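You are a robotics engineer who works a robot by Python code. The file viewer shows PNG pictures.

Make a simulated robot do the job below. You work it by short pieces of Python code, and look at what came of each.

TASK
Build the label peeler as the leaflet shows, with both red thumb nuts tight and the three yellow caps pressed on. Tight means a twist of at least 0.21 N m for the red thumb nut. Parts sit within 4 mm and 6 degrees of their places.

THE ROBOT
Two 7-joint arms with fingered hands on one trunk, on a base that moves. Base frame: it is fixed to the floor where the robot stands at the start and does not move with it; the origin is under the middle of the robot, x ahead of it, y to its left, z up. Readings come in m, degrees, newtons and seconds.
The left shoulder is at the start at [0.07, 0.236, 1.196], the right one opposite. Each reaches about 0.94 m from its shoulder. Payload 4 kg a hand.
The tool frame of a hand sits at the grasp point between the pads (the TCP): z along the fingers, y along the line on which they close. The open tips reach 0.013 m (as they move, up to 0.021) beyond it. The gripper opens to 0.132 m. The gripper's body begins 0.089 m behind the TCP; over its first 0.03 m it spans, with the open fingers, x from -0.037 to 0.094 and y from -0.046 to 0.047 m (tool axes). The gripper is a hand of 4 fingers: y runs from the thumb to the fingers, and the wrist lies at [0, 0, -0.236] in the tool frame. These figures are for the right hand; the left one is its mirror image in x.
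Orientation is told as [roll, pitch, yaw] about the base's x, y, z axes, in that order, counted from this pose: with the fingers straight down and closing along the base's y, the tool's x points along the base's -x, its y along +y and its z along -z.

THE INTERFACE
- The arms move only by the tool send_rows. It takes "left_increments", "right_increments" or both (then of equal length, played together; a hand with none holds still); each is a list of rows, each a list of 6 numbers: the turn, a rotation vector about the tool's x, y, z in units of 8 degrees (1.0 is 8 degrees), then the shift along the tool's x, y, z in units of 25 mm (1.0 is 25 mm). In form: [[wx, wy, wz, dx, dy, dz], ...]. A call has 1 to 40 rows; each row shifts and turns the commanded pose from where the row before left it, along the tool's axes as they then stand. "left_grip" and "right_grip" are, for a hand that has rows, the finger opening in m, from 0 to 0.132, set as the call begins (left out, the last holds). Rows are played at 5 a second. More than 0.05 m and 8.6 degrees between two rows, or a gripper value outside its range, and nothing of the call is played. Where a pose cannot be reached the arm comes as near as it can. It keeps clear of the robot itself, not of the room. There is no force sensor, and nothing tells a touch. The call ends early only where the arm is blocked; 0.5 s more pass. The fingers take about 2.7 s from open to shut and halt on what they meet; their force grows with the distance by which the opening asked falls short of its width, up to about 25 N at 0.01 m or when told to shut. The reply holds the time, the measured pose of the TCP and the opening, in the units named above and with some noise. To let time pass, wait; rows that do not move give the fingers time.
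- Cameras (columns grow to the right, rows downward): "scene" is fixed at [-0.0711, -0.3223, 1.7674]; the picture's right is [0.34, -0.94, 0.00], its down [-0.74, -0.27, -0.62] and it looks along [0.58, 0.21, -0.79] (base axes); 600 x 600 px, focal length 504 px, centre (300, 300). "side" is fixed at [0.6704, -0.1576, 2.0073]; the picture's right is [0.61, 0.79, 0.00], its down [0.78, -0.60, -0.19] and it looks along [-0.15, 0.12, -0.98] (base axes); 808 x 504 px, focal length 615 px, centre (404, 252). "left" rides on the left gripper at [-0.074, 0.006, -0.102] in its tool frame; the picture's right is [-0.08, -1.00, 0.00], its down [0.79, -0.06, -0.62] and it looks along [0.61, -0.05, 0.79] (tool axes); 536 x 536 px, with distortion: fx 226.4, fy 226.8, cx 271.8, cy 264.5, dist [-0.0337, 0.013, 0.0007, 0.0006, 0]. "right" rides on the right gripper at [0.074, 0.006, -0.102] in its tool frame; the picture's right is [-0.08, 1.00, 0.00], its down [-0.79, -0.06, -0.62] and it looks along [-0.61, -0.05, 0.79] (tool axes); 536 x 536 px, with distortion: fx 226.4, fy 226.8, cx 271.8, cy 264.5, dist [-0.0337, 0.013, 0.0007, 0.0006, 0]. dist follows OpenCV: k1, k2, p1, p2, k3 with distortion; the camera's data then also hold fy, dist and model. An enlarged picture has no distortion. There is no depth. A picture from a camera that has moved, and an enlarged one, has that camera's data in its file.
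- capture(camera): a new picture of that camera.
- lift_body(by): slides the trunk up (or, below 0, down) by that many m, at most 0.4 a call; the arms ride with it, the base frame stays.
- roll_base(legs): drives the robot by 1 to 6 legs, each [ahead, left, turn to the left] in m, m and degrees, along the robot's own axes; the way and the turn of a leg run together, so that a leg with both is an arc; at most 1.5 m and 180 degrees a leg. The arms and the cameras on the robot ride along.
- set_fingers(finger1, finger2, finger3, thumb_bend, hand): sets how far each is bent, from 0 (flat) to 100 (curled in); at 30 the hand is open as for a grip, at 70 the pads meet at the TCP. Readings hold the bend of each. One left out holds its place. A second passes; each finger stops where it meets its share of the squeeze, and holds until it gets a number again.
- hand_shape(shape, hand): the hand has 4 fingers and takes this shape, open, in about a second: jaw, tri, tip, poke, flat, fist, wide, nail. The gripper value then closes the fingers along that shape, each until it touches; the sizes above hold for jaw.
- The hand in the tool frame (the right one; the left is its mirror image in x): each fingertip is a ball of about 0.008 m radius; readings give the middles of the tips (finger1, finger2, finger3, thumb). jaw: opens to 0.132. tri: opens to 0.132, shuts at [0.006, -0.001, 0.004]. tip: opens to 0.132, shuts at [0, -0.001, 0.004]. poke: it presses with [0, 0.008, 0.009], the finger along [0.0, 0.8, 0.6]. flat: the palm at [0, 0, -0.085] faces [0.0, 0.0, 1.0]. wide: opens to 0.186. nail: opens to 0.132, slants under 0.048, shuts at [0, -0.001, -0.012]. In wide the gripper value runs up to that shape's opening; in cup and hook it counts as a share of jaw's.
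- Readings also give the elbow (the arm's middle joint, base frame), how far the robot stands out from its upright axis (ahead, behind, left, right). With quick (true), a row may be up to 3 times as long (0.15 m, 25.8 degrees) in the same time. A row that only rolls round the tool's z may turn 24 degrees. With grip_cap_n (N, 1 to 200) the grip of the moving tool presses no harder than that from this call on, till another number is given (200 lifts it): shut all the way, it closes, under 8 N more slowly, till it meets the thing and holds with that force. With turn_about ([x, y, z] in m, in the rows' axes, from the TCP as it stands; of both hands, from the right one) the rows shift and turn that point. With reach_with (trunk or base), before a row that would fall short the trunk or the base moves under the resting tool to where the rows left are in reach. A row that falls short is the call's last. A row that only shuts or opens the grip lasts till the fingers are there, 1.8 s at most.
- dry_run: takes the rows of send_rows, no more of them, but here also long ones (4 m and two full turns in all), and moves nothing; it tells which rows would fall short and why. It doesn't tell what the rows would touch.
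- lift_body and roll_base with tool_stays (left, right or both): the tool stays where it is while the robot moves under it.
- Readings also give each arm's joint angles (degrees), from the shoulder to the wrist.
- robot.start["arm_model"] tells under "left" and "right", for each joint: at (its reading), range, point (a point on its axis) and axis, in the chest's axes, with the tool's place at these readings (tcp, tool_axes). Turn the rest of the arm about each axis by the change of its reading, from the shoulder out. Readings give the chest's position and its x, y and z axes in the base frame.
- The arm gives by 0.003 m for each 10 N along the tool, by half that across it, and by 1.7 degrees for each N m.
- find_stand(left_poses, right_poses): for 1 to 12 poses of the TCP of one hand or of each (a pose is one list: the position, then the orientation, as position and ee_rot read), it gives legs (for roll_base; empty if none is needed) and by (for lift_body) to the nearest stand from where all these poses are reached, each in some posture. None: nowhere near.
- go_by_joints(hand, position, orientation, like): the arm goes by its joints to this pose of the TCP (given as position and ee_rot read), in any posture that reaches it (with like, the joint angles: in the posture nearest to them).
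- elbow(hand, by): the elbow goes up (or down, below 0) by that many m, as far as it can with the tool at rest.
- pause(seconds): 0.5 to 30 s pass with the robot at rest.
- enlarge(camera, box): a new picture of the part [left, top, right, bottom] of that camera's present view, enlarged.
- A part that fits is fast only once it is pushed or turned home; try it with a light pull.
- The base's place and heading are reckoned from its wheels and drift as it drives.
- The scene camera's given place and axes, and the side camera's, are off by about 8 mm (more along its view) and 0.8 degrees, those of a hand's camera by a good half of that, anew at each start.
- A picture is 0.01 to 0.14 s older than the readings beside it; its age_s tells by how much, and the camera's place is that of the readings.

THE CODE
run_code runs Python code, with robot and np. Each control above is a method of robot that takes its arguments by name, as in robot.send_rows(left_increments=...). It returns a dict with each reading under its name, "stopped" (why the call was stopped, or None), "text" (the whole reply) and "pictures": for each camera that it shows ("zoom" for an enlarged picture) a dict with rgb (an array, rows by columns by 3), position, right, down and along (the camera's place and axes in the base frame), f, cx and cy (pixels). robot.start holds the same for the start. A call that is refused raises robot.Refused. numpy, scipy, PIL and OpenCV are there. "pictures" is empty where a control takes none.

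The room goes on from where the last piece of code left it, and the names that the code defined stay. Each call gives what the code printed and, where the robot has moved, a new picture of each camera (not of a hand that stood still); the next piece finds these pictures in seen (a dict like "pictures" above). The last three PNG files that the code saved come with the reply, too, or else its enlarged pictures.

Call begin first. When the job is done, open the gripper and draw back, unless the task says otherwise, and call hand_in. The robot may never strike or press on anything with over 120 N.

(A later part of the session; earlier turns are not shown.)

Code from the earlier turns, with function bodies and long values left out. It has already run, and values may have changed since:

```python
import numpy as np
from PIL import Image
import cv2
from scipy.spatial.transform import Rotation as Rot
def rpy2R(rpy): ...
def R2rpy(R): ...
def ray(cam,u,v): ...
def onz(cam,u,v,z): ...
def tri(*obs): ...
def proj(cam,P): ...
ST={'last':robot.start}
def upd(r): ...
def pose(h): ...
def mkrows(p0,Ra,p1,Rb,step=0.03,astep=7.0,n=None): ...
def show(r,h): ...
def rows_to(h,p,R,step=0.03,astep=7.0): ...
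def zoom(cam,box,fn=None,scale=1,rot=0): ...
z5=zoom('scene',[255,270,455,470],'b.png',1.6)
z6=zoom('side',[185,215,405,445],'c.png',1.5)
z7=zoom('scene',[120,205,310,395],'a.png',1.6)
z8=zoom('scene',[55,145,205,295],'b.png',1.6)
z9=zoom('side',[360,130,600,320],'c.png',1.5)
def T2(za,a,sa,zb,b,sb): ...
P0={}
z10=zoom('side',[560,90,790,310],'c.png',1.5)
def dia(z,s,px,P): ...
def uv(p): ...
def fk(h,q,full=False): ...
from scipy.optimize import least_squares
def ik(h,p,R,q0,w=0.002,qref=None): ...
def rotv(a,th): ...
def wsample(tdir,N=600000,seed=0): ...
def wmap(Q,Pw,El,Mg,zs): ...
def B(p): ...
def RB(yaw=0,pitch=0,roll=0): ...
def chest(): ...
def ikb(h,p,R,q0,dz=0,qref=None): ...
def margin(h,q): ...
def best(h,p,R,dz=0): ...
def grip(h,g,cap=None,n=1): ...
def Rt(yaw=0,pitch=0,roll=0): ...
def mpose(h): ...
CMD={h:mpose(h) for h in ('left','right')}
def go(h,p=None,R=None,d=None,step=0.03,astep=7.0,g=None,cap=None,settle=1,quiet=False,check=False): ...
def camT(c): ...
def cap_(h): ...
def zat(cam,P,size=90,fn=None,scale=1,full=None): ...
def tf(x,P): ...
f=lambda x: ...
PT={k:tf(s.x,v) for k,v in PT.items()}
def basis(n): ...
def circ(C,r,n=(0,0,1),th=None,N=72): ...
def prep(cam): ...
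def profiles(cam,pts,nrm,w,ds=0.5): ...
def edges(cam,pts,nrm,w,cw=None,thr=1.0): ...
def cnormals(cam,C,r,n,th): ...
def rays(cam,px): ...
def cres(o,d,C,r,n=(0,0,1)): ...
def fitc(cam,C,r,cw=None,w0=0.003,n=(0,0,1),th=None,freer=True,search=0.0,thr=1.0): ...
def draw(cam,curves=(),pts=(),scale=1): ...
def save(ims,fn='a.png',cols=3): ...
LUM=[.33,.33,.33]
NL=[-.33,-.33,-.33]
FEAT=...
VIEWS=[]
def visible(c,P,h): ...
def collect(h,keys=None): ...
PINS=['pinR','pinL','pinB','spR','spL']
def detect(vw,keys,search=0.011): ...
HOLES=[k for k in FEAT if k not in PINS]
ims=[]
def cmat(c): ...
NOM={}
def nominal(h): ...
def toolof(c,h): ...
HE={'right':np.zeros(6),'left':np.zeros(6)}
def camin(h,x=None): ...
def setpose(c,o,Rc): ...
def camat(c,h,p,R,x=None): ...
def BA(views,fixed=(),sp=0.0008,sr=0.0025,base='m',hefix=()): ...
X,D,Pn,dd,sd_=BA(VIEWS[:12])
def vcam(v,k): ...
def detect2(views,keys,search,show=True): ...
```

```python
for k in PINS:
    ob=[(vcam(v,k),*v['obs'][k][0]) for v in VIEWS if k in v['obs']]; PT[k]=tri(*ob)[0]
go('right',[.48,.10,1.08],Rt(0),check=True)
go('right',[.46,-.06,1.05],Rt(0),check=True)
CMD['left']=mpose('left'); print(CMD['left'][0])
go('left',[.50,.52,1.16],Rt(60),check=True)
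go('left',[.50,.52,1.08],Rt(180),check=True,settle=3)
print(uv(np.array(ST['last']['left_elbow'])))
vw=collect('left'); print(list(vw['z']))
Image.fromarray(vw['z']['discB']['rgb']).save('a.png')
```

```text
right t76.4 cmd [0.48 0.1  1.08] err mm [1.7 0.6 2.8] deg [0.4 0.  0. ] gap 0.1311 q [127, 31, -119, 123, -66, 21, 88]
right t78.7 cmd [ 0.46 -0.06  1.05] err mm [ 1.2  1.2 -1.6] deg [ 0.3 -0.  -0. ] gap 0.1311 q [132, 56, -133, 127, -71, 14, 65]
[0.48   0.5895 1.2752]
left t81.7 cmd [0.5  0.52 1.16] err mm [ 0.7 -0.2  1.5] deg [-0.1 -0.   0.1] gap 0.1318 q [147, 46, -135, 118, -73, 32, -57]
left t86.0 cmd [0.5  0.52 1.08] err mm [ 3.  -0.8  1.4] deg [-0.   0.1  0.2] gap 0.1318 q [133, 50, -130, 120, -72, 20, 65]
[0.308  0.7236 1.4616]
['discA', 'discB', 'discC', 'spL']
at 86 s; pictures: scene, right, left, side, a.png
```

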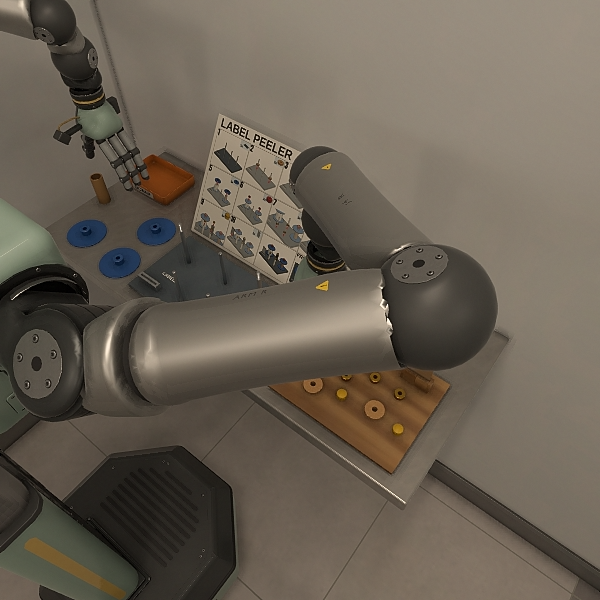

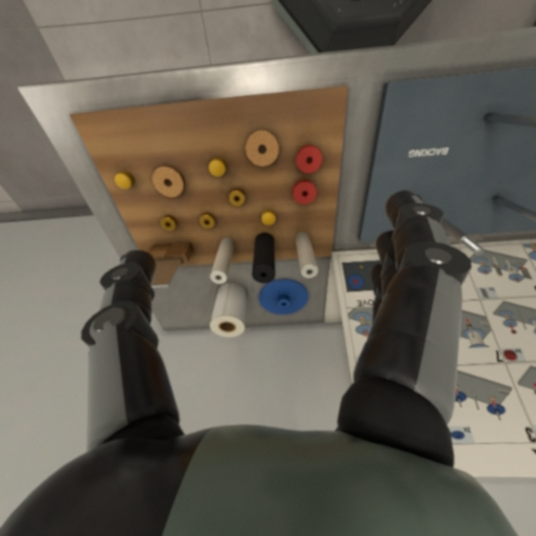

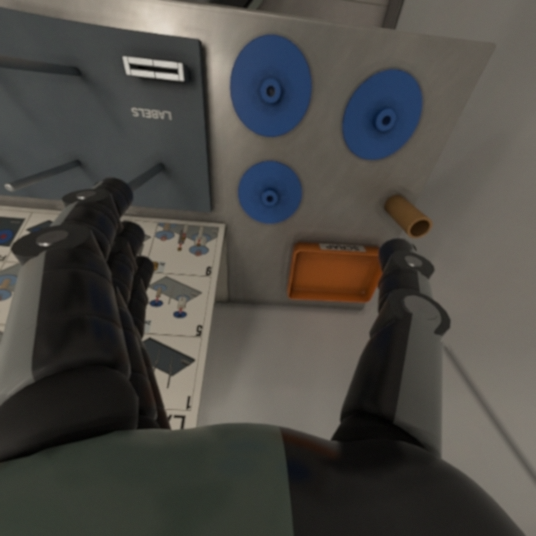

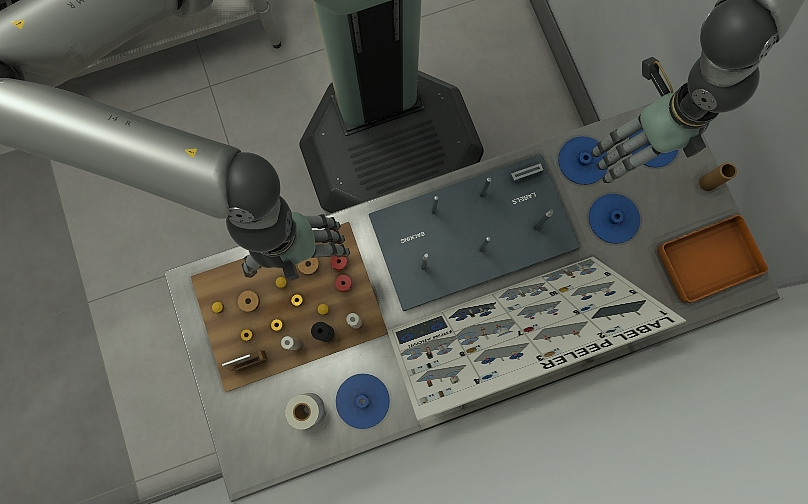

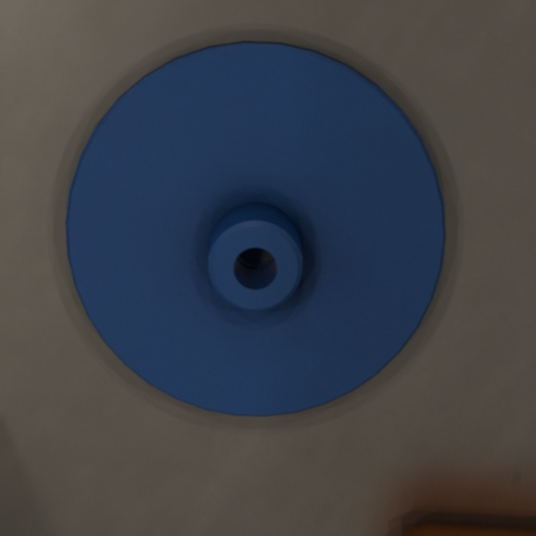

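```python
FEAT['core']=(.0128,LUM); FEAT['roll']=(.0128,LUM)
LK=['discA','discB','discC','core']+PINS+['redA','redB','whA','corkA']
for p,o in [([.52,.55,1.02],(180,0,0)),([.50,.52,1.04],(240,0,0)),([.50,.48,1.05],(275,0,0)),([.52,.45,1.06],(180,20,0)),([.52,.45,1.06],(180,0,20)),([.50,.42,1.06],(130,0,0)),([.48,.38,1.05],(90,0,0)),([.54,.36,1.05],(180,-20,0)),([.52,.27,1.04],(180,0,0)),([.52,.22,1.06],(130,0,0)),([.52,.33,1.06],(180,0,-15))]:
    try:
        R=Rot.from_euler('xy',[o[2],o[1]],degrees=True).as_matrix()@Rt(o[0])
        go('left',p,R,check=True,settle=3); vw=collect('left',LK); print(list(vw['z']),uv(np.array(ST['last']['left_elbow'])))
    except RuntimeError as e: print(e)
save([v['c']['rgb'][:400:2,::2] for v in VIEWS[17:]],cols=4)
```

```text
left t87.4 cmd [0.52 0.55 1.02] err mm [ 2.8 -0.2  0. ] deg [0.  0.  0.2] gap 0.1318 q [123, 52, -132, 114, -69, 12, 57]
['discA', 'discB', 'discC', 'core'] [0.3153 0.7355 1.4255]
left t89.9 cmd [0.5  0.52 1.04] err mm [1.5 0.6 0.3] deg [0.1 0.2 0. ] gap 0.1318 q [122, 52, -123, 120, -74, 13, 124]
['discA', 'discB', 'discC', 'core'] [0.3219 0.7345 1.4211]
left t91.6 cmd [0.5  0.48 1.05] err mm [ 0.1  0.7 -0.3] deg [-0.   0.2  0.2] gap 0.1318 q [120, 48, -119, 120, -74, 14, 165]
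['discA', 'discB', 'discC', 'core'] [0.3399 0.7111 1.4272]
left t95.2 cmd [0.52 0.45 1.06] err mm [ 1.1 -0.   0.5] deg [ 0.1 -0.1  0. ] gap 0.1318 q [121, 28, -130, 96, -74, 42, 59]
['discA', 'discB', 'discC', 'core', 'pinL', 'pinB', 'spL'] [0.3958 0.615  1.4579]
left t97.0 cmd [0.52 0.45 1.06] err mm [ 1.4 -0.2  0.5] deg [-0.1 -0.1  0. ] gap 0.1318 q [127, 19, -131, 113, -73, 20, 82]
['discA', 'discB', 'discC', 'core', 'spL'] [0.3939 0.5614 1.4954]
left t99.2 cmd [0.5  0.42 1.06] err mm [ 1.5 -1.1  1. ] deg [ 0.1 -0.   0.2] gap 0.1318 q [126, 35, -125, 121, -65, 18, 31]
['discB', 'pinR', 'pinL', 'pinB', 'spR', 'spL'] [0.3685 0.6527 1.477 ]
left t101.1 cmd [0.48 0.38 1.05] err mm [0.3 0.  1.2] deg [0.1 0.  0.2] gap 0.1318 q [126, 30, -124, 124, -61, 17, -1]
['pinR', 'pinL', 'pinB', 'spR', 'spL'] [0.379  0.6259 1.4809]
left t104.6 cmd [0.54 0.36 1.05] err mm [1.2 0.6 0.1] deg [0.2 0.  0.1] gap 0.1318 q [121, 28, -119, 126, -66, -6, 94]
['discB', 'pinB', 'spL'] [0.3964 0.6166 1.46  ]
left t106.9 cmd [0.52 0.27 1.04] err mm [1.2 0.2 2. ] deg [0.2 0.1 0.2] gap 0.1318 q [115, 14, -114, 105, -67, 19, 91]
['discB', 'pinL', 'pinB', 'spR', 'spL'] [0.4274 0.5306 1.4458]
left t109.1 cmd [0.52 0.22 1.06] err mm [1.8 0.  0.4] deg [0.  0.1 0.2] gap 0.1318 q [120, 6, -116, 100, -62, 25, 45]
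['pinR', 'pinB', 'spR', 'redA', 'redB', 'whA', 'corkA'] [0.4208 0.4786 1.4784]
left t111.4 cmd [0.52 0.33 1.06] err mm [ 1.5 -0.4 -0.9] deg [ 0.1 -0.3  0.2] gap 0.1319 q [116, 37, -114, 116, -59, 17, 82]
['discB', 'pinR', 'pinL', 'pinB', 'spR', 'spL', 'redA', 'redB', 'whA'] [0.3846 0.6596 1.4302]
at 111 s; pictures: scene, left, side, a.png
```

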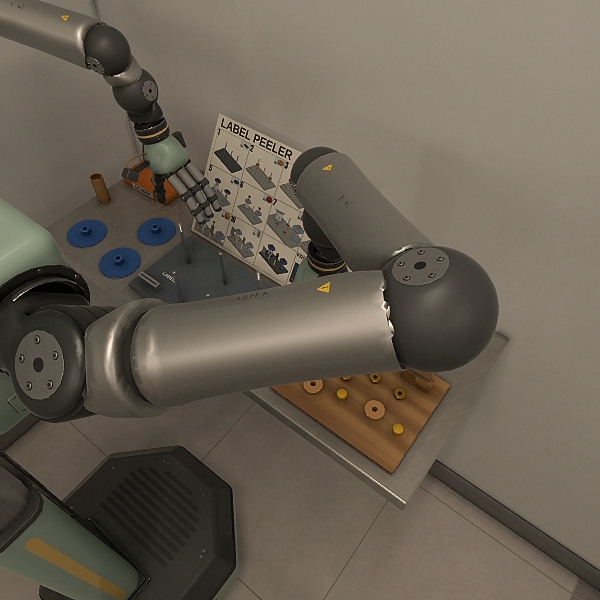

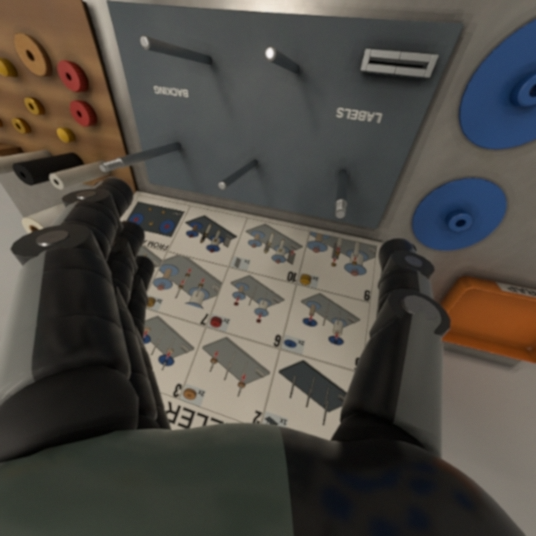

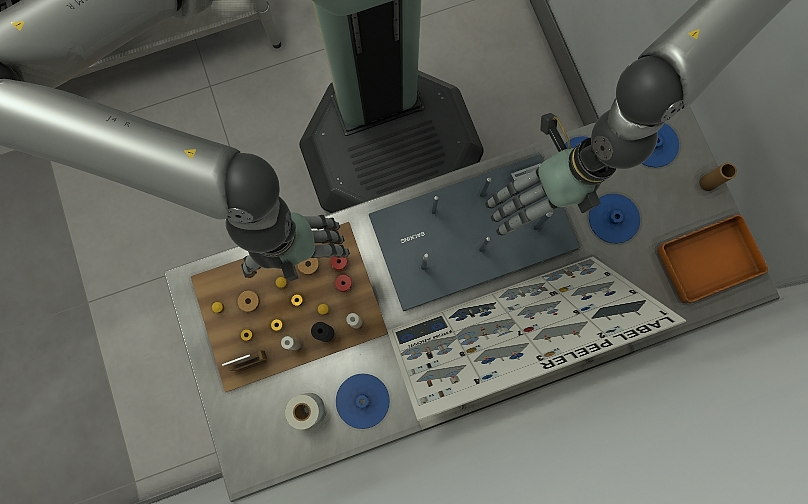

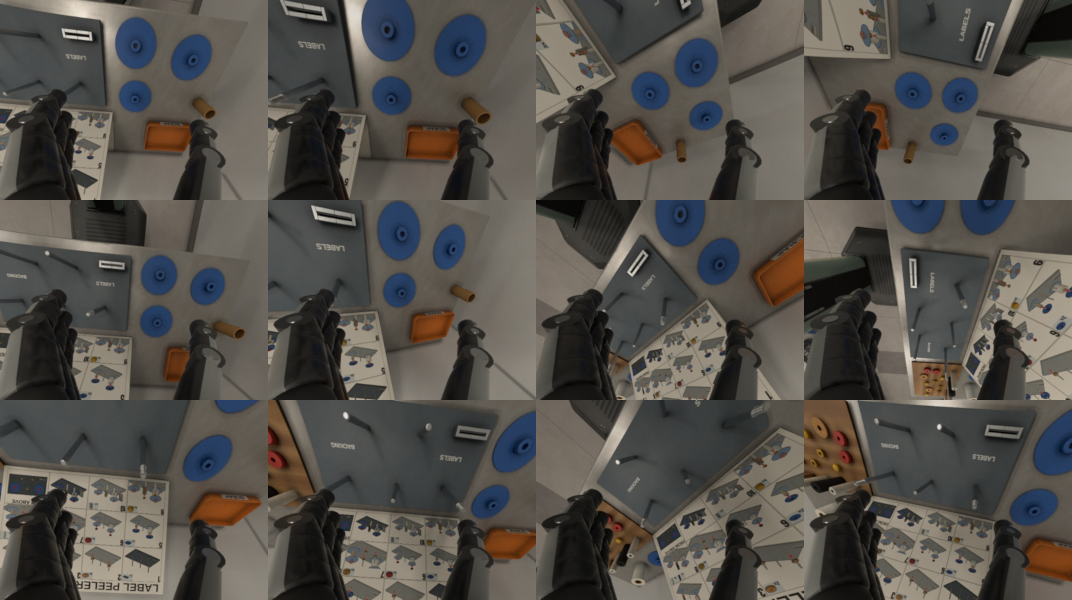

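```python
nominal('left')
LV=VIEWS[17:]
detect2(LV,['discA','discB','discC','core','redA','redB','whA','corkA'],0.013)
print([list(v['obs']) for v in LV])
X,D,Pn,dd,sd_=BA(VIEWS); print(X,sd_[:12])
print('rms',np.sqrt(np.mean([e@e for _,_,e in dd])),[(i,k,np.round(e,1)) for i,k,e in dd if np.linalg.norm(e)>1.5])
HE.update({h:X[h].copy() for h in X}); PT.update(Pn)
detect2(LV,PINS,0.004,False); Image.open('a.png').save('b.png')
detect2(VIEWS,PINS,0.002)
X,D,Pn,dd,sd_=BA(VIEWS); print(X,sd_[:12])
print('rms',np.sqrt(np.mean([e@e for _,_,e in dd])),[(i,k,np.round(e,1)) for i,k,e in dd if np.linalg.norm(e)>1.5])
HE.update({h:X[h].copy() for h in X}); PT.update(Pn)
for k in FEAT: print(k,PT[k])
print(np.std(D[:,:3],0),np.degrees(np.std(D[:,3:],0)))
```

```text
(array([-0.0737,  0.0059, -0.1021]), array([[-0.0773,  0.7846,  0.6151],
       [-0.997 , -0.061 , -0.0476],
       [ 0.0002, -0.617 ,  0.787 ]])) [0.0006 0.0005 0.001 ]
[['discA', 'discB', 'discC'], ['discA', 'discB', 'discC', 'core'], ['discA', 'discB', 'discC', 'core'], ['discA', 'discB', 'discC', 'core'], ['discA', 'discB', 'discC', 'core'], ['discA', 'discB', 'discC', 'core'], ['discB'], [], ['discB'], ['discB'], ['redB', 'whA'], ['discB', 'redA', 'redB', 'whA']]
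{'right': array([ 0.002 ,  0.0066, -0.0016, -0.0012,  0.0025,  0.0136]), 'left': array([ 0.0049, -0.005 ,  0.0013, -0.0011, -0.0048, -0.0007])} [0.0003 0.0003 0.0009 0.0008 0.0009 0.0011 0.0005 0.0005 0.0009 0.0012 0.0013 0.0014]
rms 0.1403923497466517 []
{'right': array([ 0.0021,  0.0067, -0.0015, -0.0011,  0.0024,  0.0133]), 'left': array([ 0.005 , -0.0054,  0.0015, -0.0014, -0.0054, -0.0009])} [0.0003 0.0003 0.0009 0.0008 0.0009 0.0011 0.0003 0.0004 0.0009 0.001  0.001  0.0012]
rms 0.13732403115902136 []
redA [ 0.4582 -0.0051  0.8565]
redB [ 0.4999 -0.011   0.8565]
corkA [ 0.4415 -0.0616  0.8515]
corkB [ 0.469  -0.1904  0.8514]
brA [ 0.4994 -0.1036  0.8525]
brB [ 0.5303 -0.154   0.8525]
brC [ 0.5282 -0.2126  0.8525]
whA [ 0.5774 -0.0138  0.9265]
whB [ 0.5756 -0.1337  0.9266]
blk [ 0.5765 -0.0738  0.9265]
discD [ 0.7169 -0.0519  0.8527]
discA [0.433  0.5174 0.8526]
discB [0.563  0.5264 0.8528]
discC [0.4499 0.6631 0.8527]
pinR [0.4306 0.1982 0.9534]
pinL [0.4321 0.2981 0.9534]
pinB [0.5314 0.2566 0.9534]
spR [0.5247 0.1418 0.9785]
spL [0.5282 0.3716 0.9785]
core [0.5621 0.7284 0.9146]
roll [ 0.6959 -0.1466  0.9125]
[0.0006 0.0005 0.0006] [0.0428 0.0481 0.0525]
at 111 s; pictures: b.png, a.png
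```

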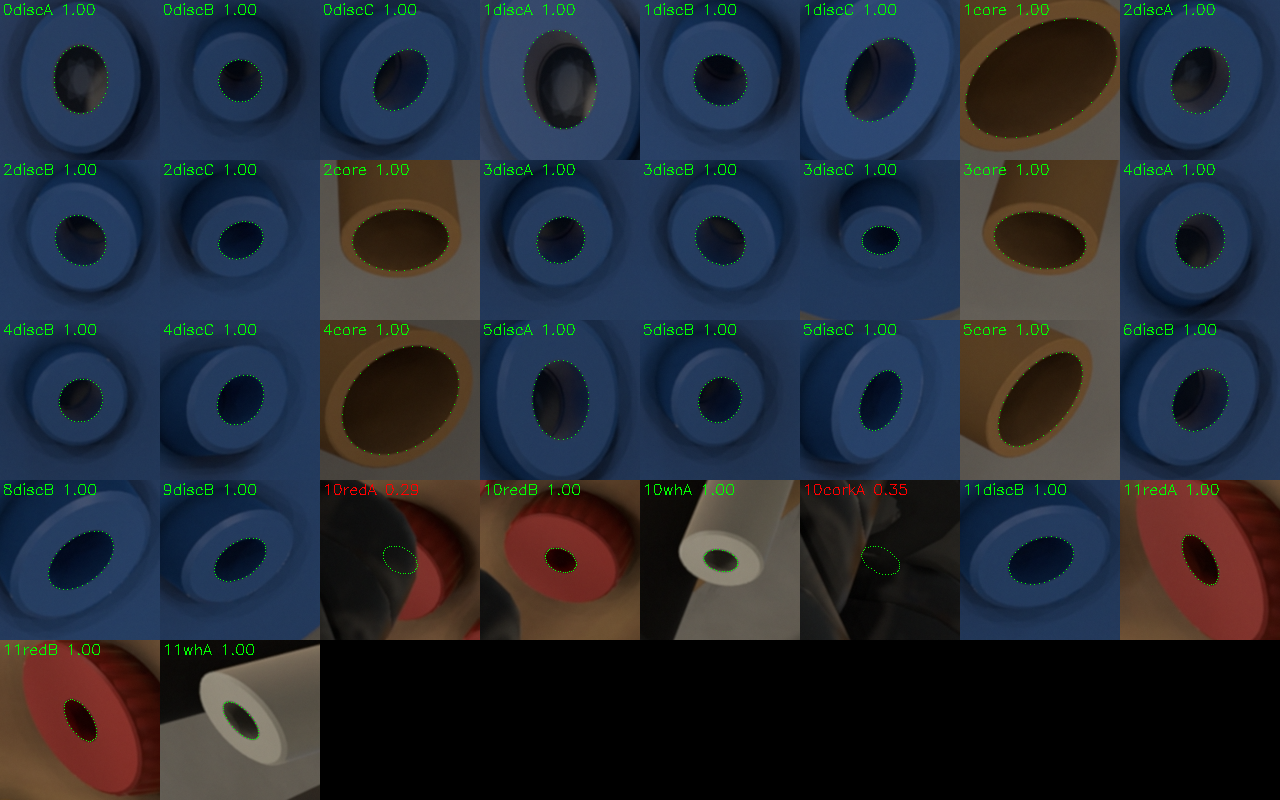

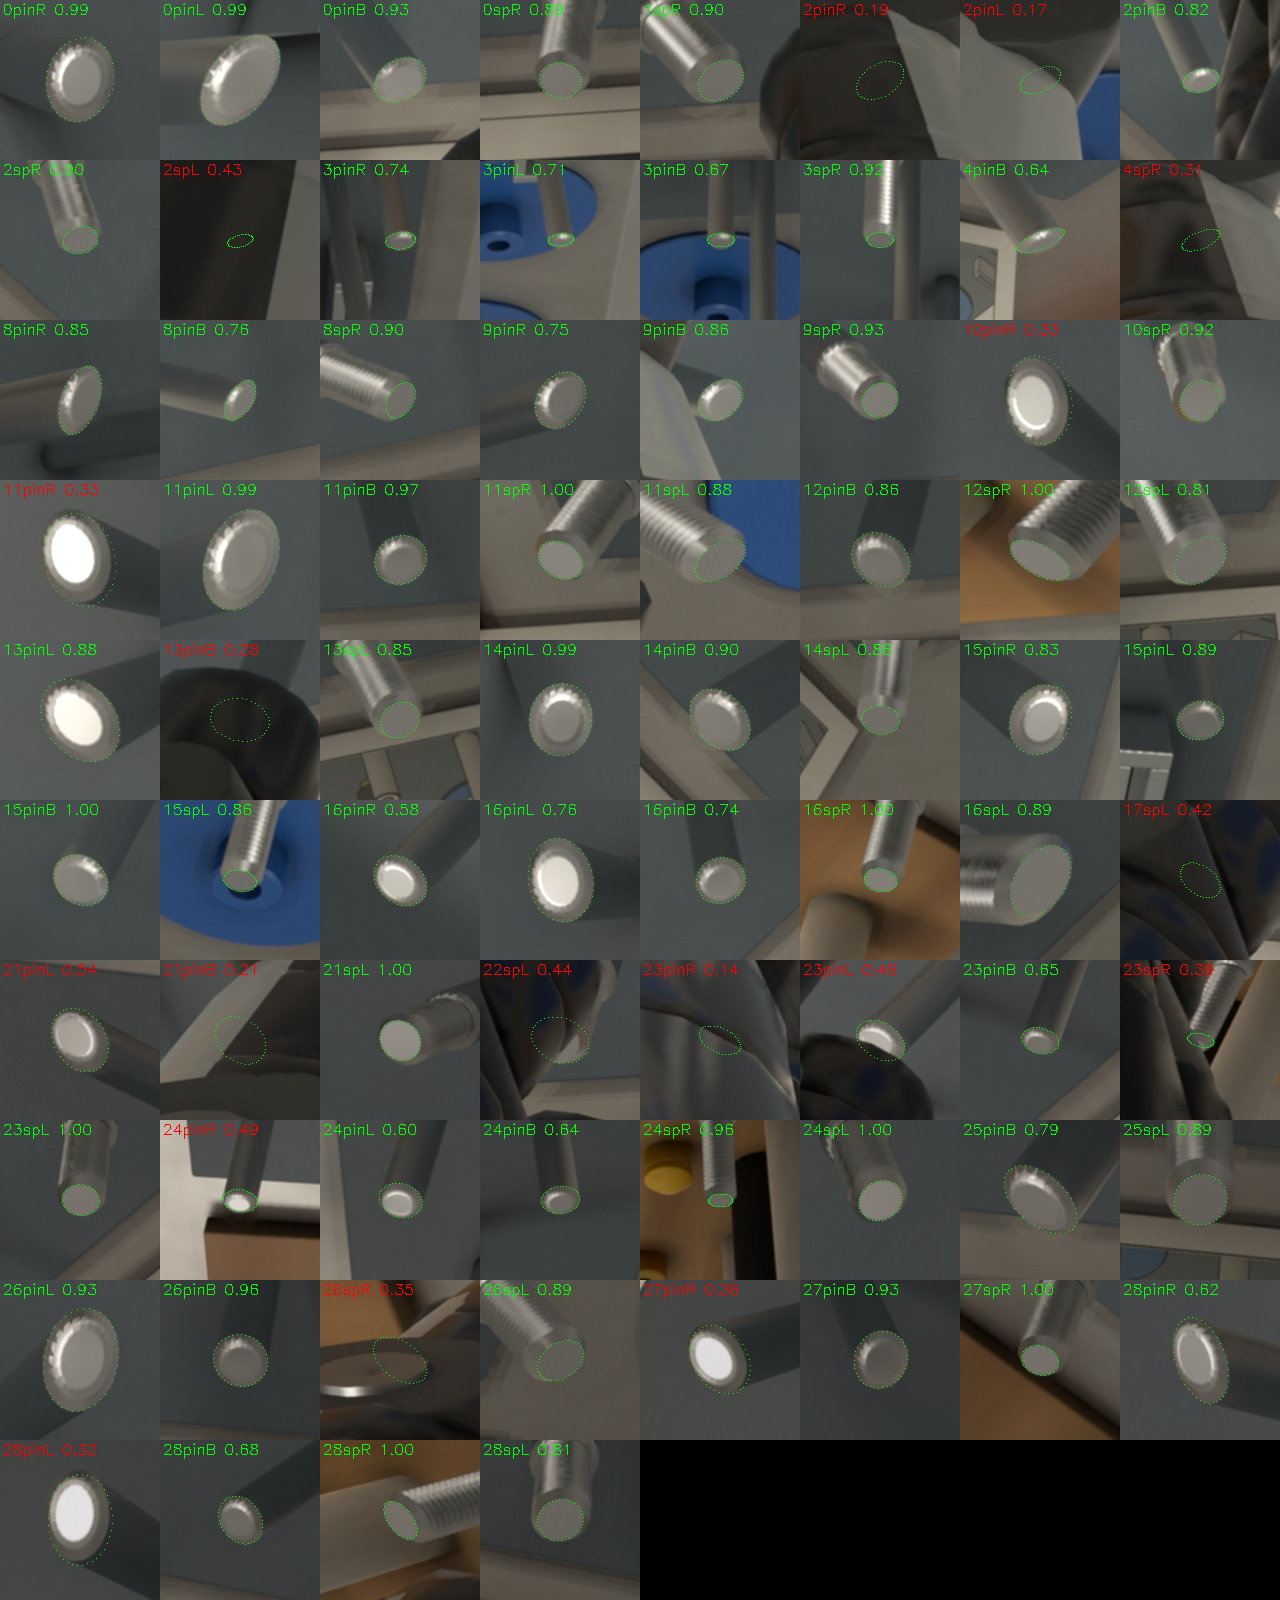

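```python
FIX={}
def calib_fixed(name,zs):
    ob=[]
    for z in zs:
        zt=camT(z)
        for k in FEAT:
            if k not in P0 or k=='roll': continue
            u,v=proj(z,P0[k]); H,W=z['rgb'].shape[:2]
            if not(15<u<W-15 and 15<v<H-15): continue
            F=fitc(zt,uv(P0[k]),FEAT[k][0],FEAT[k][1],search=0.004,w0=0.0005,freer=k not in PINS,thr=0.5)
            if F and F['frac']>0.7: ob.append((zt,k,proj(zt,F['C'])))
    o0,Rc0=cmat(ob[0][0])
    def res(x): return np.concatenate([(proj(setpose(z,o0+x[:3],Rot.from_rotvec(x[3:]).as_matrix()@Rc0),PT[k])-px)*(0.3 if k in PINS else 1) for z,k,px in ob])
    s=least_squares(res,np.zeros(6),loss='soft_l1',f_scale=0.3); print(name,len(ob),s.x,np.round(np.abs(s.fun).max(),2),np.sqrt(np.mean(s.fun**2)))
    FIX[name]=(o0+s.x[:3],Rot.from_rotvec(s.x[3:]).as_matrix()@Rc0)
calib_fixed('side',[z6,z9,z10]); calib_fixed('scene',[z5,z7,z8])
def fx(name,z): return setpose(z,*FIX[name])
Z5,Z7,Z8=[fx('scene',z) for z in(z5,z7,z8)]; Z6_,Z9,Z10=[fx('side',z) for z in(z6,z9,z10)]
for n,a,b in [('capA',(404,395),(699,310)),('capB',(417,592),(560,221)),('roll',(785,173),(628,648)),('plL',(761,392),(457,461)),('plR',(867,455),(368,493)),('boardNL',(18,523),(783,23)),('boardFR',(936,553),(378,582))]:
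    p,e=T2(Z5,a,1.6,Z6_,b,1.5); PT[n]=p; print(n,p,e)
for n,a,b in [('spLsh',(310,132),(880,337)),('spLb',(348,290),(829,389)),('spRsh',(702,375),(389,511)),('plNR',(624,810),(163,335)),('plFR',(917,511),(301,718)),('plNL',(44,400),(849,97)),('slNL',(88,355),(848,133)),('slNR',(180,416),(731,174)),('slFR',(202,395),(741,201)),('slFL',(110,336),(858,160))]:
    p,e=T2(Z7,a,1.6,Z9,b,1.5); PT[n]=p; print(n,p,e)
PT['capC']=onz(Z6_,350/1.5,303/1.5,PT['capA'][2]); print(PT['capC'])
# side profile overlays
def best_views(k,n=3):
    L=[]
    for v in VIEWS:
        if k in v['z'] and k in v['obs']:
            z=vcam(v,k); d=PT[k]-z['position']; L.append((np.hypot(d[0],d[1])/np.linalg.norm(d)**2,z))
    L.sort(key=lambda t:-t[0]); return [z for _,z in L[:n]]
def arc_facing(z,C,half=70): 
    d=z['position']-C; a=np.arctan2(d[1],d[0]); return a+np.radians(np.linspace(-half,half,40))
ims=[]
for k,r_,zb in [('corkA',.020,.8425),('brA',.0105,.8425),('redA',.0155,.8425),('whA',.011,.8425),('discA',.012,.8385),('core',.015,.8365)]:
    z=best_views(k)[0]; C=PT[k]; Cb=np.r_[C[:2],zb]
    ims.append(draw(z,[circ(C,r_),circ(Cb,r_,th=arc_facing(z,Cb,90))]+([circ(Cb,.05)] if 'disc' in k else [])))
save(ims)
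```

```text
side 25 [-0.003  -0.0137 -0.002  -0.0024 -0.0076 -0.013 ] 0.21 0.06554724171714275
scene 21 [-0.0034 -0.0016 -0.0106 -0.0067 -0.0036 -0.0139] 0.1 0.04978802033101712
capA [ 0.5334 -0.0627  0.8549] [0.0001, 0.0001]
capB [ 0.4572 -0.1206  0.8549] [0.0, 0.0]
roll [ 0.6951 -0.1499  0.9154] [0.0003, 0.0003]
plL [ 0.5743 -0.1996  0.937 ] [0.0003, 0.0003]
plR [ 0.5736 -0.2474  0.9376] [0.0001, 0.0001]
boardNL [0.3885 0.038  0.8395] [0.0001, 0.0001]
boardFR [ 0.6127 -0.2834  0.8405] [0.0001, 0.0001]
spLsh [0.5284 0.3721 0.9545] [0.0001, 0.0001]
spLb [0.5281 0.3719 0.8502] [0.0004, 0.0004]
spRsh [0.525  0.1416 0.9543] [0.0005, 0.0005]
plNR [0.39   0.0792 0.85  ] [0.0, 0.0]
plFR [0.5875 0.0768 0.8478] [0.0001, 0.0001]
plNL [0.3949 0.4387 0.8472] [0.0006, 0.0006]
slNL [0.4167 0.4242 0.8689] [0.0, 0.0]
slNR [0.4163 0.3627 0.8705] [0.0, 0.0]
slFR [0.4305 0.3621 0.8719] [0.0006, 0.0006]
slFL [0.4307 0.4238 0.8695] [0.0006, 0.0006]
[ 0.4602 -0.2474  0.8549]
at 111 s; pictures: a.png
```

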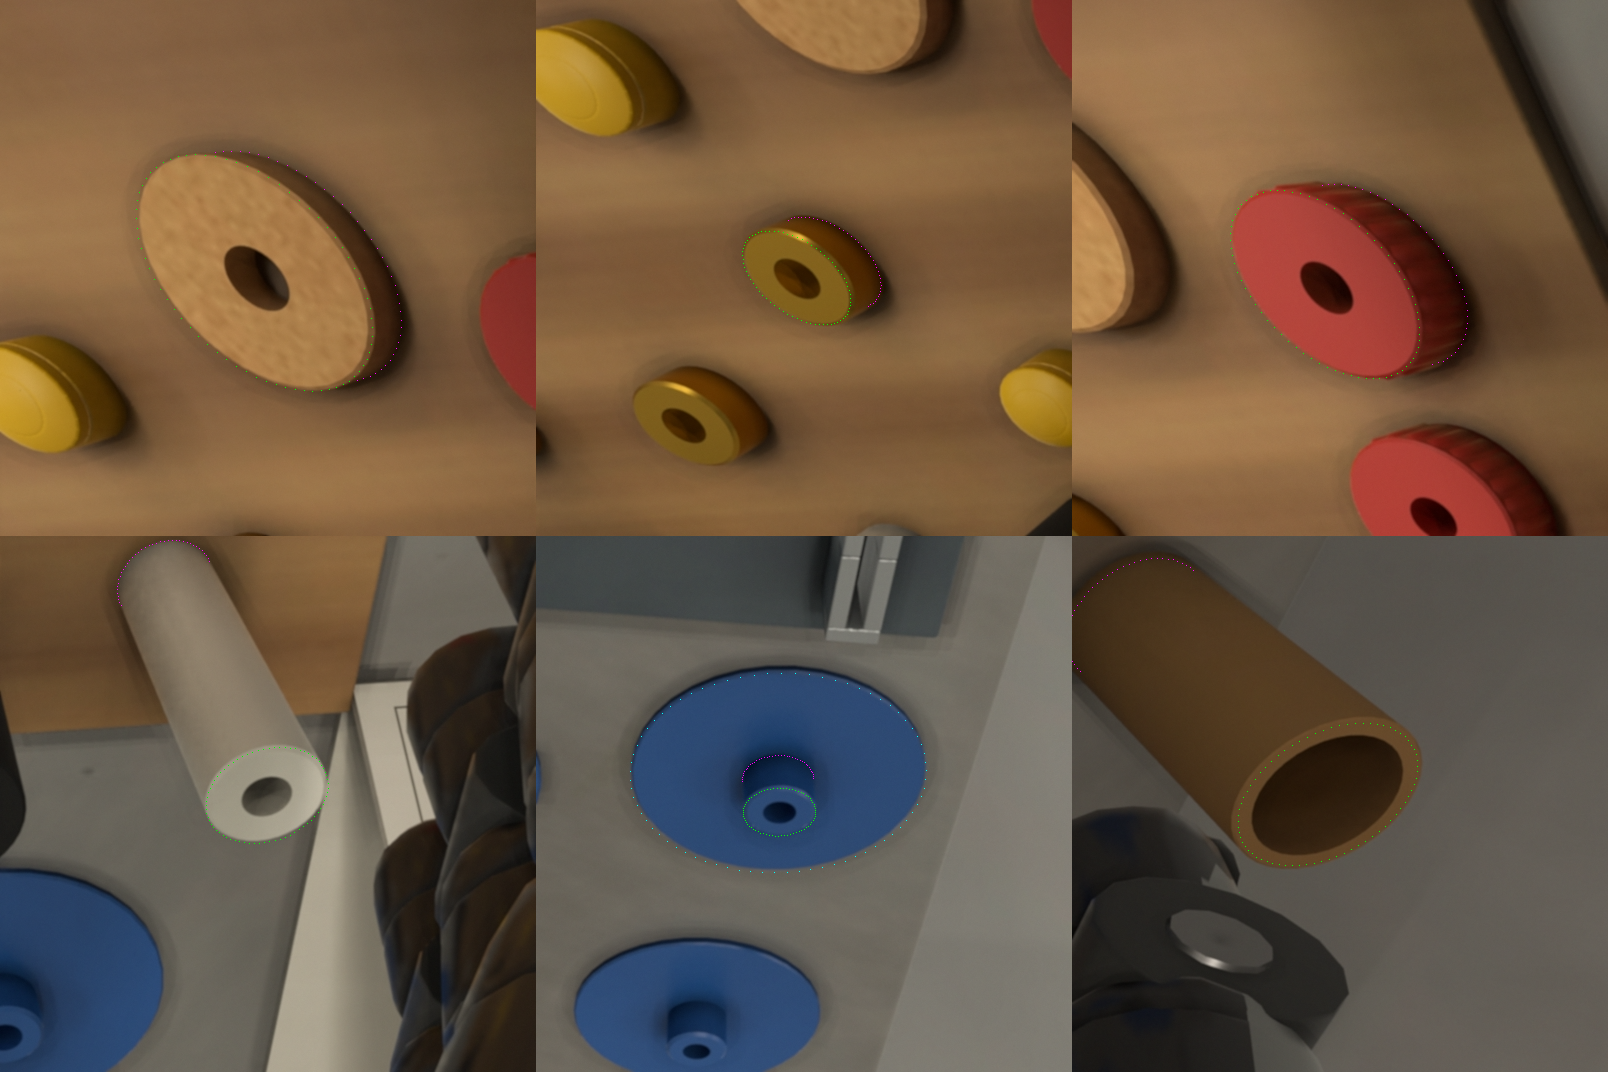

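```python
import pickle
TRUE={}
def rv(R): return np.degrees(Rot.from_matrix(R).as_rotvec())
def locate(h,keys,search=0.0025,dbg=False,quiet=False,maxn=5):
    c=cap_(h); p0,Ra=toolof(c,h); cc=camat(c,h,p0,Ra); ob=[];ims=[]
    for k in keys:
        if len(ob)>=maxn: break
        if (PT[k]-cc['position'])@cc['along']<0.04: continue
        u,v=proj(cc,PT[k])
        if not(25<u<511 and 25<v<420): continue
        z=camat(zat(h,PT[k],90,full=cc),h,p0,Ra); r_,cw=FEAT[k]
        F=fitc(z,PT[k],r_,cw,search=search,w0=0.0005,freer=k not in PINS,thr=0.5)
        good=bool(F) and F['frac']>(0.6 if k in PINS else 0.8) and F['rms']<(0.55 if k in PINS else .35) and abs(F['r']/r_-1)<0.06
        if good: ob.append((k,z,proj(z,F['C'])))
        if dbg and F: ims.append(draw(z,[circ(F['C'],F['r'])]))
    def res(x):
        p=p0+x[:3];R=Rot.from_rotvec(x[3:]).as_matrix()@Ra
        return np.concatenate([(proj(camat(z,h,p,R),PT[k])-px)/(0.7 if k in PINS else 0.4) for k,z,px in ob]+[x[:3]/0.0006,x[3:]/0.0009])
    s=least_squares(res,np.zeros(6),x_scale=1e-3,loss='soft_l1',f_scale=2)
    p=p0+s.x[:3];R=Rot.from_rotvec(s.x[3:]).as_matrix()@Ra; TRUE[h]=(p,R)
    if dbg and ims: save(ims,'loc.png')
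    if not quiet: print('  loc',[k for k,_,_ in ob],'true',p,'true-cmd',np.round((p-CMD[h][0])*1e3,2),np.round(rv(R@CMD[h][1].T),2),'true-read',np.round(s.x[:3]*1e3,1),'res %.1f'%(np.abs(s.fun[:-6]).max() if ob else -1))
    return p,R
def tips(h): return np.array(ST['last'][h+'_fingertips'])
go('left',[.50,.56,1.10],Rt(180),check=True)
for g in (0.08,0.06,0.052,0.04,0.03,0.02,0.052):
    r=grip('right',g); print(g,r['right_finger_gap'],tips('right').round(4).tolist())
go('right',[PT['corkA'][0],PT['corkA'][1],0.97],Rt(90),check=True)
go('right',[PT['corkA'][0],PT['corkA'][1],0.90],Rt(90),check=True,settle=2)
locate('right',['corkA','redA','redB','brA','whA','pinR','spR'],dbg=True)
```

```text
left t114.3 cmd [0.5  0.56 1.1 ] err mm [-0.8  0.3 -0.4] deg [-0.1  0.1  0.1] gap 0.1319 q [132, 57, -126, 118, -81, 20, 56]
0.08 0.0802 [[0.0232, 0.0469, 0.0054], [0.0007, 0.0472, 0.0066], [-0.0235, 0.0465, 0.0059], [0.0, -0.0491, 0.0044]]
0.06 0.0599 [[0.0229, 0.0384, 0.0055], [0.0, 0.038, 0.0052], [-0.0228, 0.0368, 0.0045], [0.0, -0.0399, 0.004]]
0.052 0.052 [[0.0231, 0.0337, 0.0051], [0.0, 0.0331, 0.0053], [-0.0233, 0.0343, 0.0065], [0.0005, -0.0351, 0.0035]]
0.04 0.0396 [[0.0229, 0.0291, 0.005], [0.0003, 0.0285, 0.0048], [-0.0231, 0.0264, 0.0053], [-0.0001, -0.0293, 0.0033]]
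0.03 0.0294 [[0.0231, 0.0234, 0.0053], [0.0001, 0.024, 0.0052], [-0.0225, 0.0233, 0.0047], [-0.0004, -0.0234, 0.0022]]
0.02 0.021 [[0.0233, 0.0161, 0.0052], [-0.0003, 0.0168, 0.0038], [-0.0234, 0.0171, 0.0052], [0.0006, -0.0168, 0.0016]]
0.052 0.0519 [[0.0228, 0.0332, 0.0039], [-0.0002, 0.0347, 0.0051], [-0.0234, 0.0338, 0.0049], [-0.0003, -0.0352, 0.0035]]
right t126.5 cmd [ 0.4415 -0.0616  0.97  ] err mm [0.1 0.6 0.3] deg [-0.1 -0.   0.1] gap 0.0524 q [117, 59, -130, 128, -69, 1, -26]
right t127.7 cmd [ 0.4415 -0.0616  0.9   ] err mm [ 0.5 -1.5  0.6] deg [-0.1 -0.   0.1] gap 0.0528 q [102, 58, -125, 122, -65, -8, -30]
  loc ['corkA', 'redA', 'brA', 'whA'] true [ 0.4429 -0.0611  0.9006] true-cmd [1.48 0.47 0.63] [-0.11  0.16  0.13] true-read [-2.   2.2  0.2] res 0.6
at 128 s; pictures: scene, right, left, side, loc.png
```

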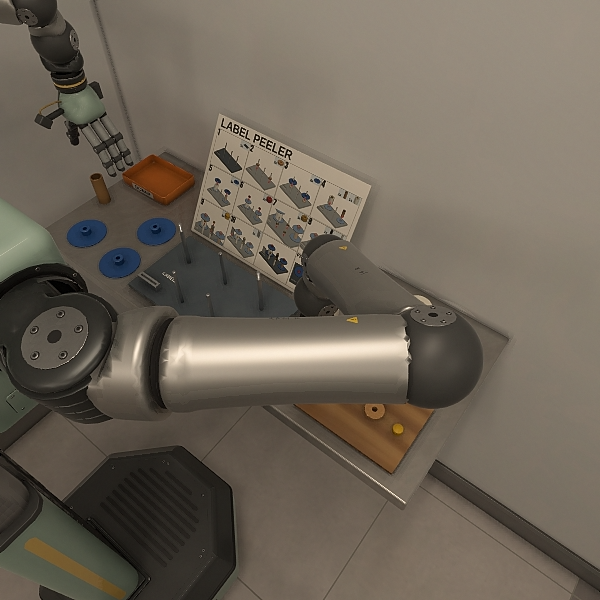

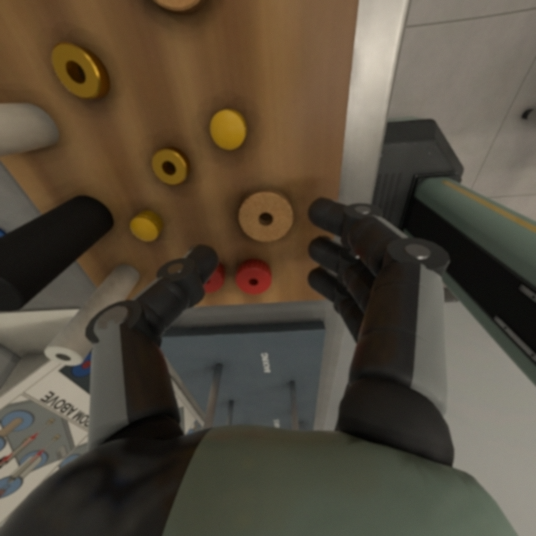

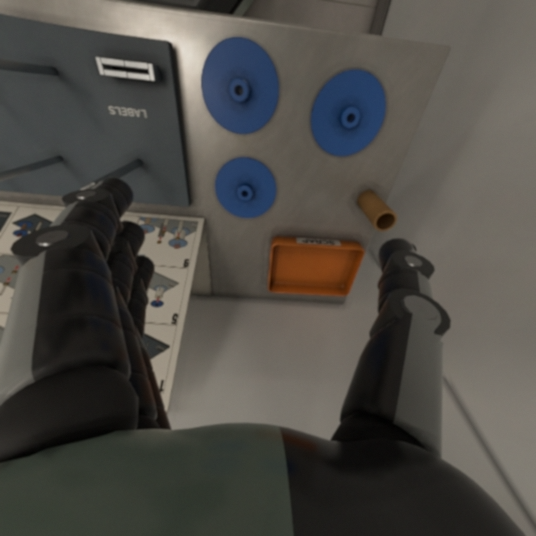

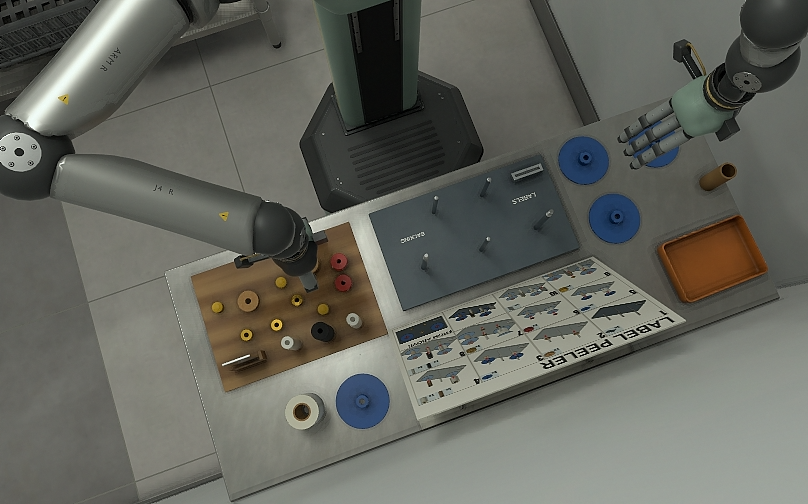

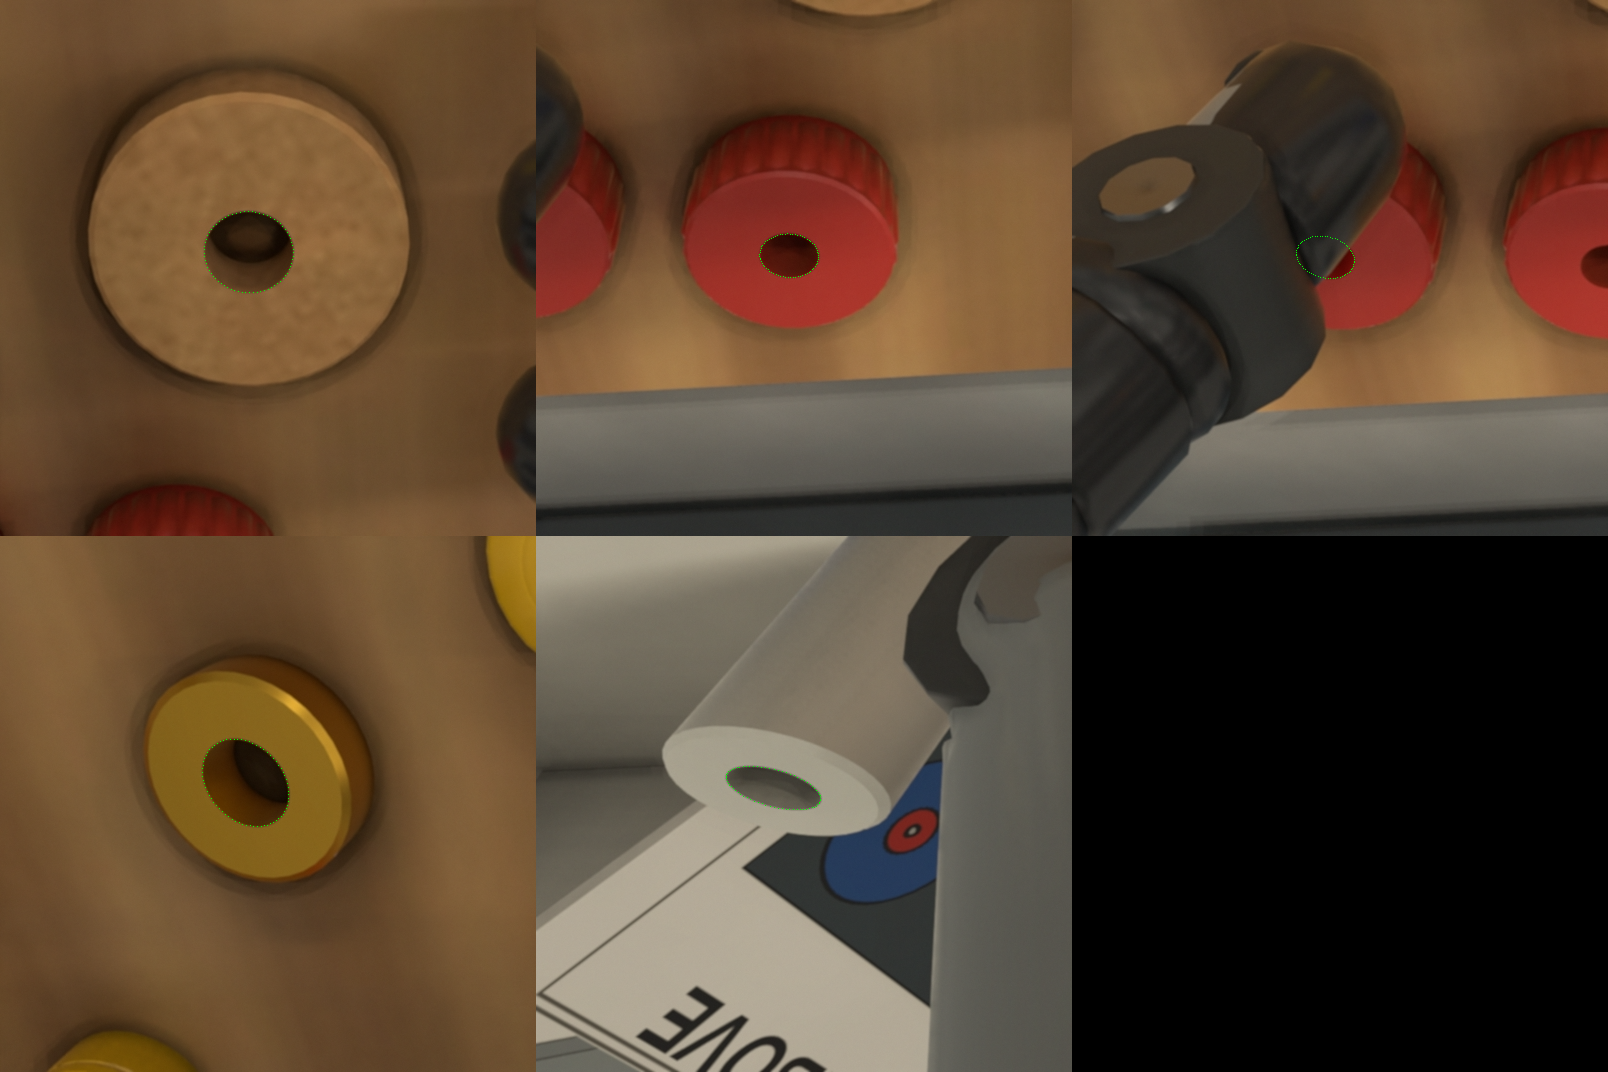

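```python
K=['corkA','redA','brA','whA']
locate('right',K); r=upd(robot.pause(seconds=1)); print(mpose('right')[0]-CMD['right'][0]); locate('right',K)
def zt(h,P,size=90):
    c=camat(cap_(h),h,*TRUE[h]); return camat(zat(h,P,size,full=c),h,*TRUE[h])
def scan(z,fn,vals,cw=None):
    out=[]
    for x in vals:
        C,r_,th=fn(x); p,nr=cnormals(z,C,r_,(0,0,1),th); t,pr,ok=profiles(z,p,nr,1.0); g=(pr[:,-1]-pr[:,0])[ok]
        out.append(np.linalg.norm(g,axis=1).mean() if cw is None else (g@np.array(cw)).mean())
    out=np.array(out); pk=[i for i in range(1,len(out)-1) if out[i]>out[i-1] and out[i]>=out[i+1]]; pk.sort(key=lambda i:-out[i])
    return [(round(float(vals[i]),5),round(float(out[i]),1)) for i in pk[:3]]
for k,ro,ri in [('corkA',.02,.0055),('redA',.0155,None),('brA',.0105,.0045)]:
    z=zt('right',PT[k]); C=PT[k]
    a=arc_facing(z,C,60); side=np.r_[a[20]+np.radians(np.linspace(85,110,10)),a[20]-np.radians(np.linspace(85,110,10))]
    print(k,'r far',scan(z,lambda x:(C,x,a+np.pi),np.arange(ro-.002,ro+.001,.00005)),'r side',scan(z,lambda x:(C-[0,0,.001],x,side),np.arange(ro-.002,ro+.001,.00005)))
    print('  bottom outer',scan(z,lambda x:(C-[0,0,x],ro,a),np.arange(.006,.018,.0001)))
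    if ri: print('  bottom hole',scan(z,lambda x:(C-[0,0,x],ri,arc_facing(z,C,35)+np.pi),np.arange(.005,.014,.0001)))
```

```text
loc ['corkA', 'redA', 'brA', 'whA'] true [ 0.4429 -0.0611  0.9006] true-cmd [1.48 0.47 0.63] [-0.11  0.16  0.13] true-read [-2.   2.2  0.2] res 0.6
[ 0.0007 -0.0014  0.0007]
  loc ['corkA', 'redA', 'brA', 'whA'] true [ 0.4431 -0.061   0.9008] true-cmd [1.67 0.59 0.81] [-0.09  0.13  0.14] true-read [-2.   2.2  0.3] res 0.6
corkA r far [(0.0194, 35.5), (0.02025, 4.2), (0.01815, 1.7)] r side [(0.02, 49.5), (0.01935, 7.9), (0.0181, 1.8)]
  bottom outer [(0.0085, 14.0), (0.0149, 6.4), (0.0101, 5.1)]
  bottom hole [(0.0081, 21.6), (0.0131, 7.0), (0.0124, 6.9)]
redA r far [(0.01505, 25.1), (0.01365, 0.5)] r side [(0.0157, 21.4), (0.01365, 0.7), (0.01395, 0.7)]
  bottom outer [(0.0141, 11.9), (0.0176, 5.9), (0.0128, 4.7)]
brA r far [(0.0102, 28.8), (0.0089, 0.7), (0.00925, 0.6)] r side [(0.011, 22.5), (0.0103, 21.8), (0.0093, 0.7)]
  bottom outer [(0.0113, 12.8), (0.01, 9.5), (0.0161, 5.0)]
  bottom hole [(0.0089, 13.6), (0.0101, 2.9), (0.0127, 1.7)]
at 129 s; pictures: scene, side, 421_zoom.png, 423_zoom.png, 425_zoom.png
```

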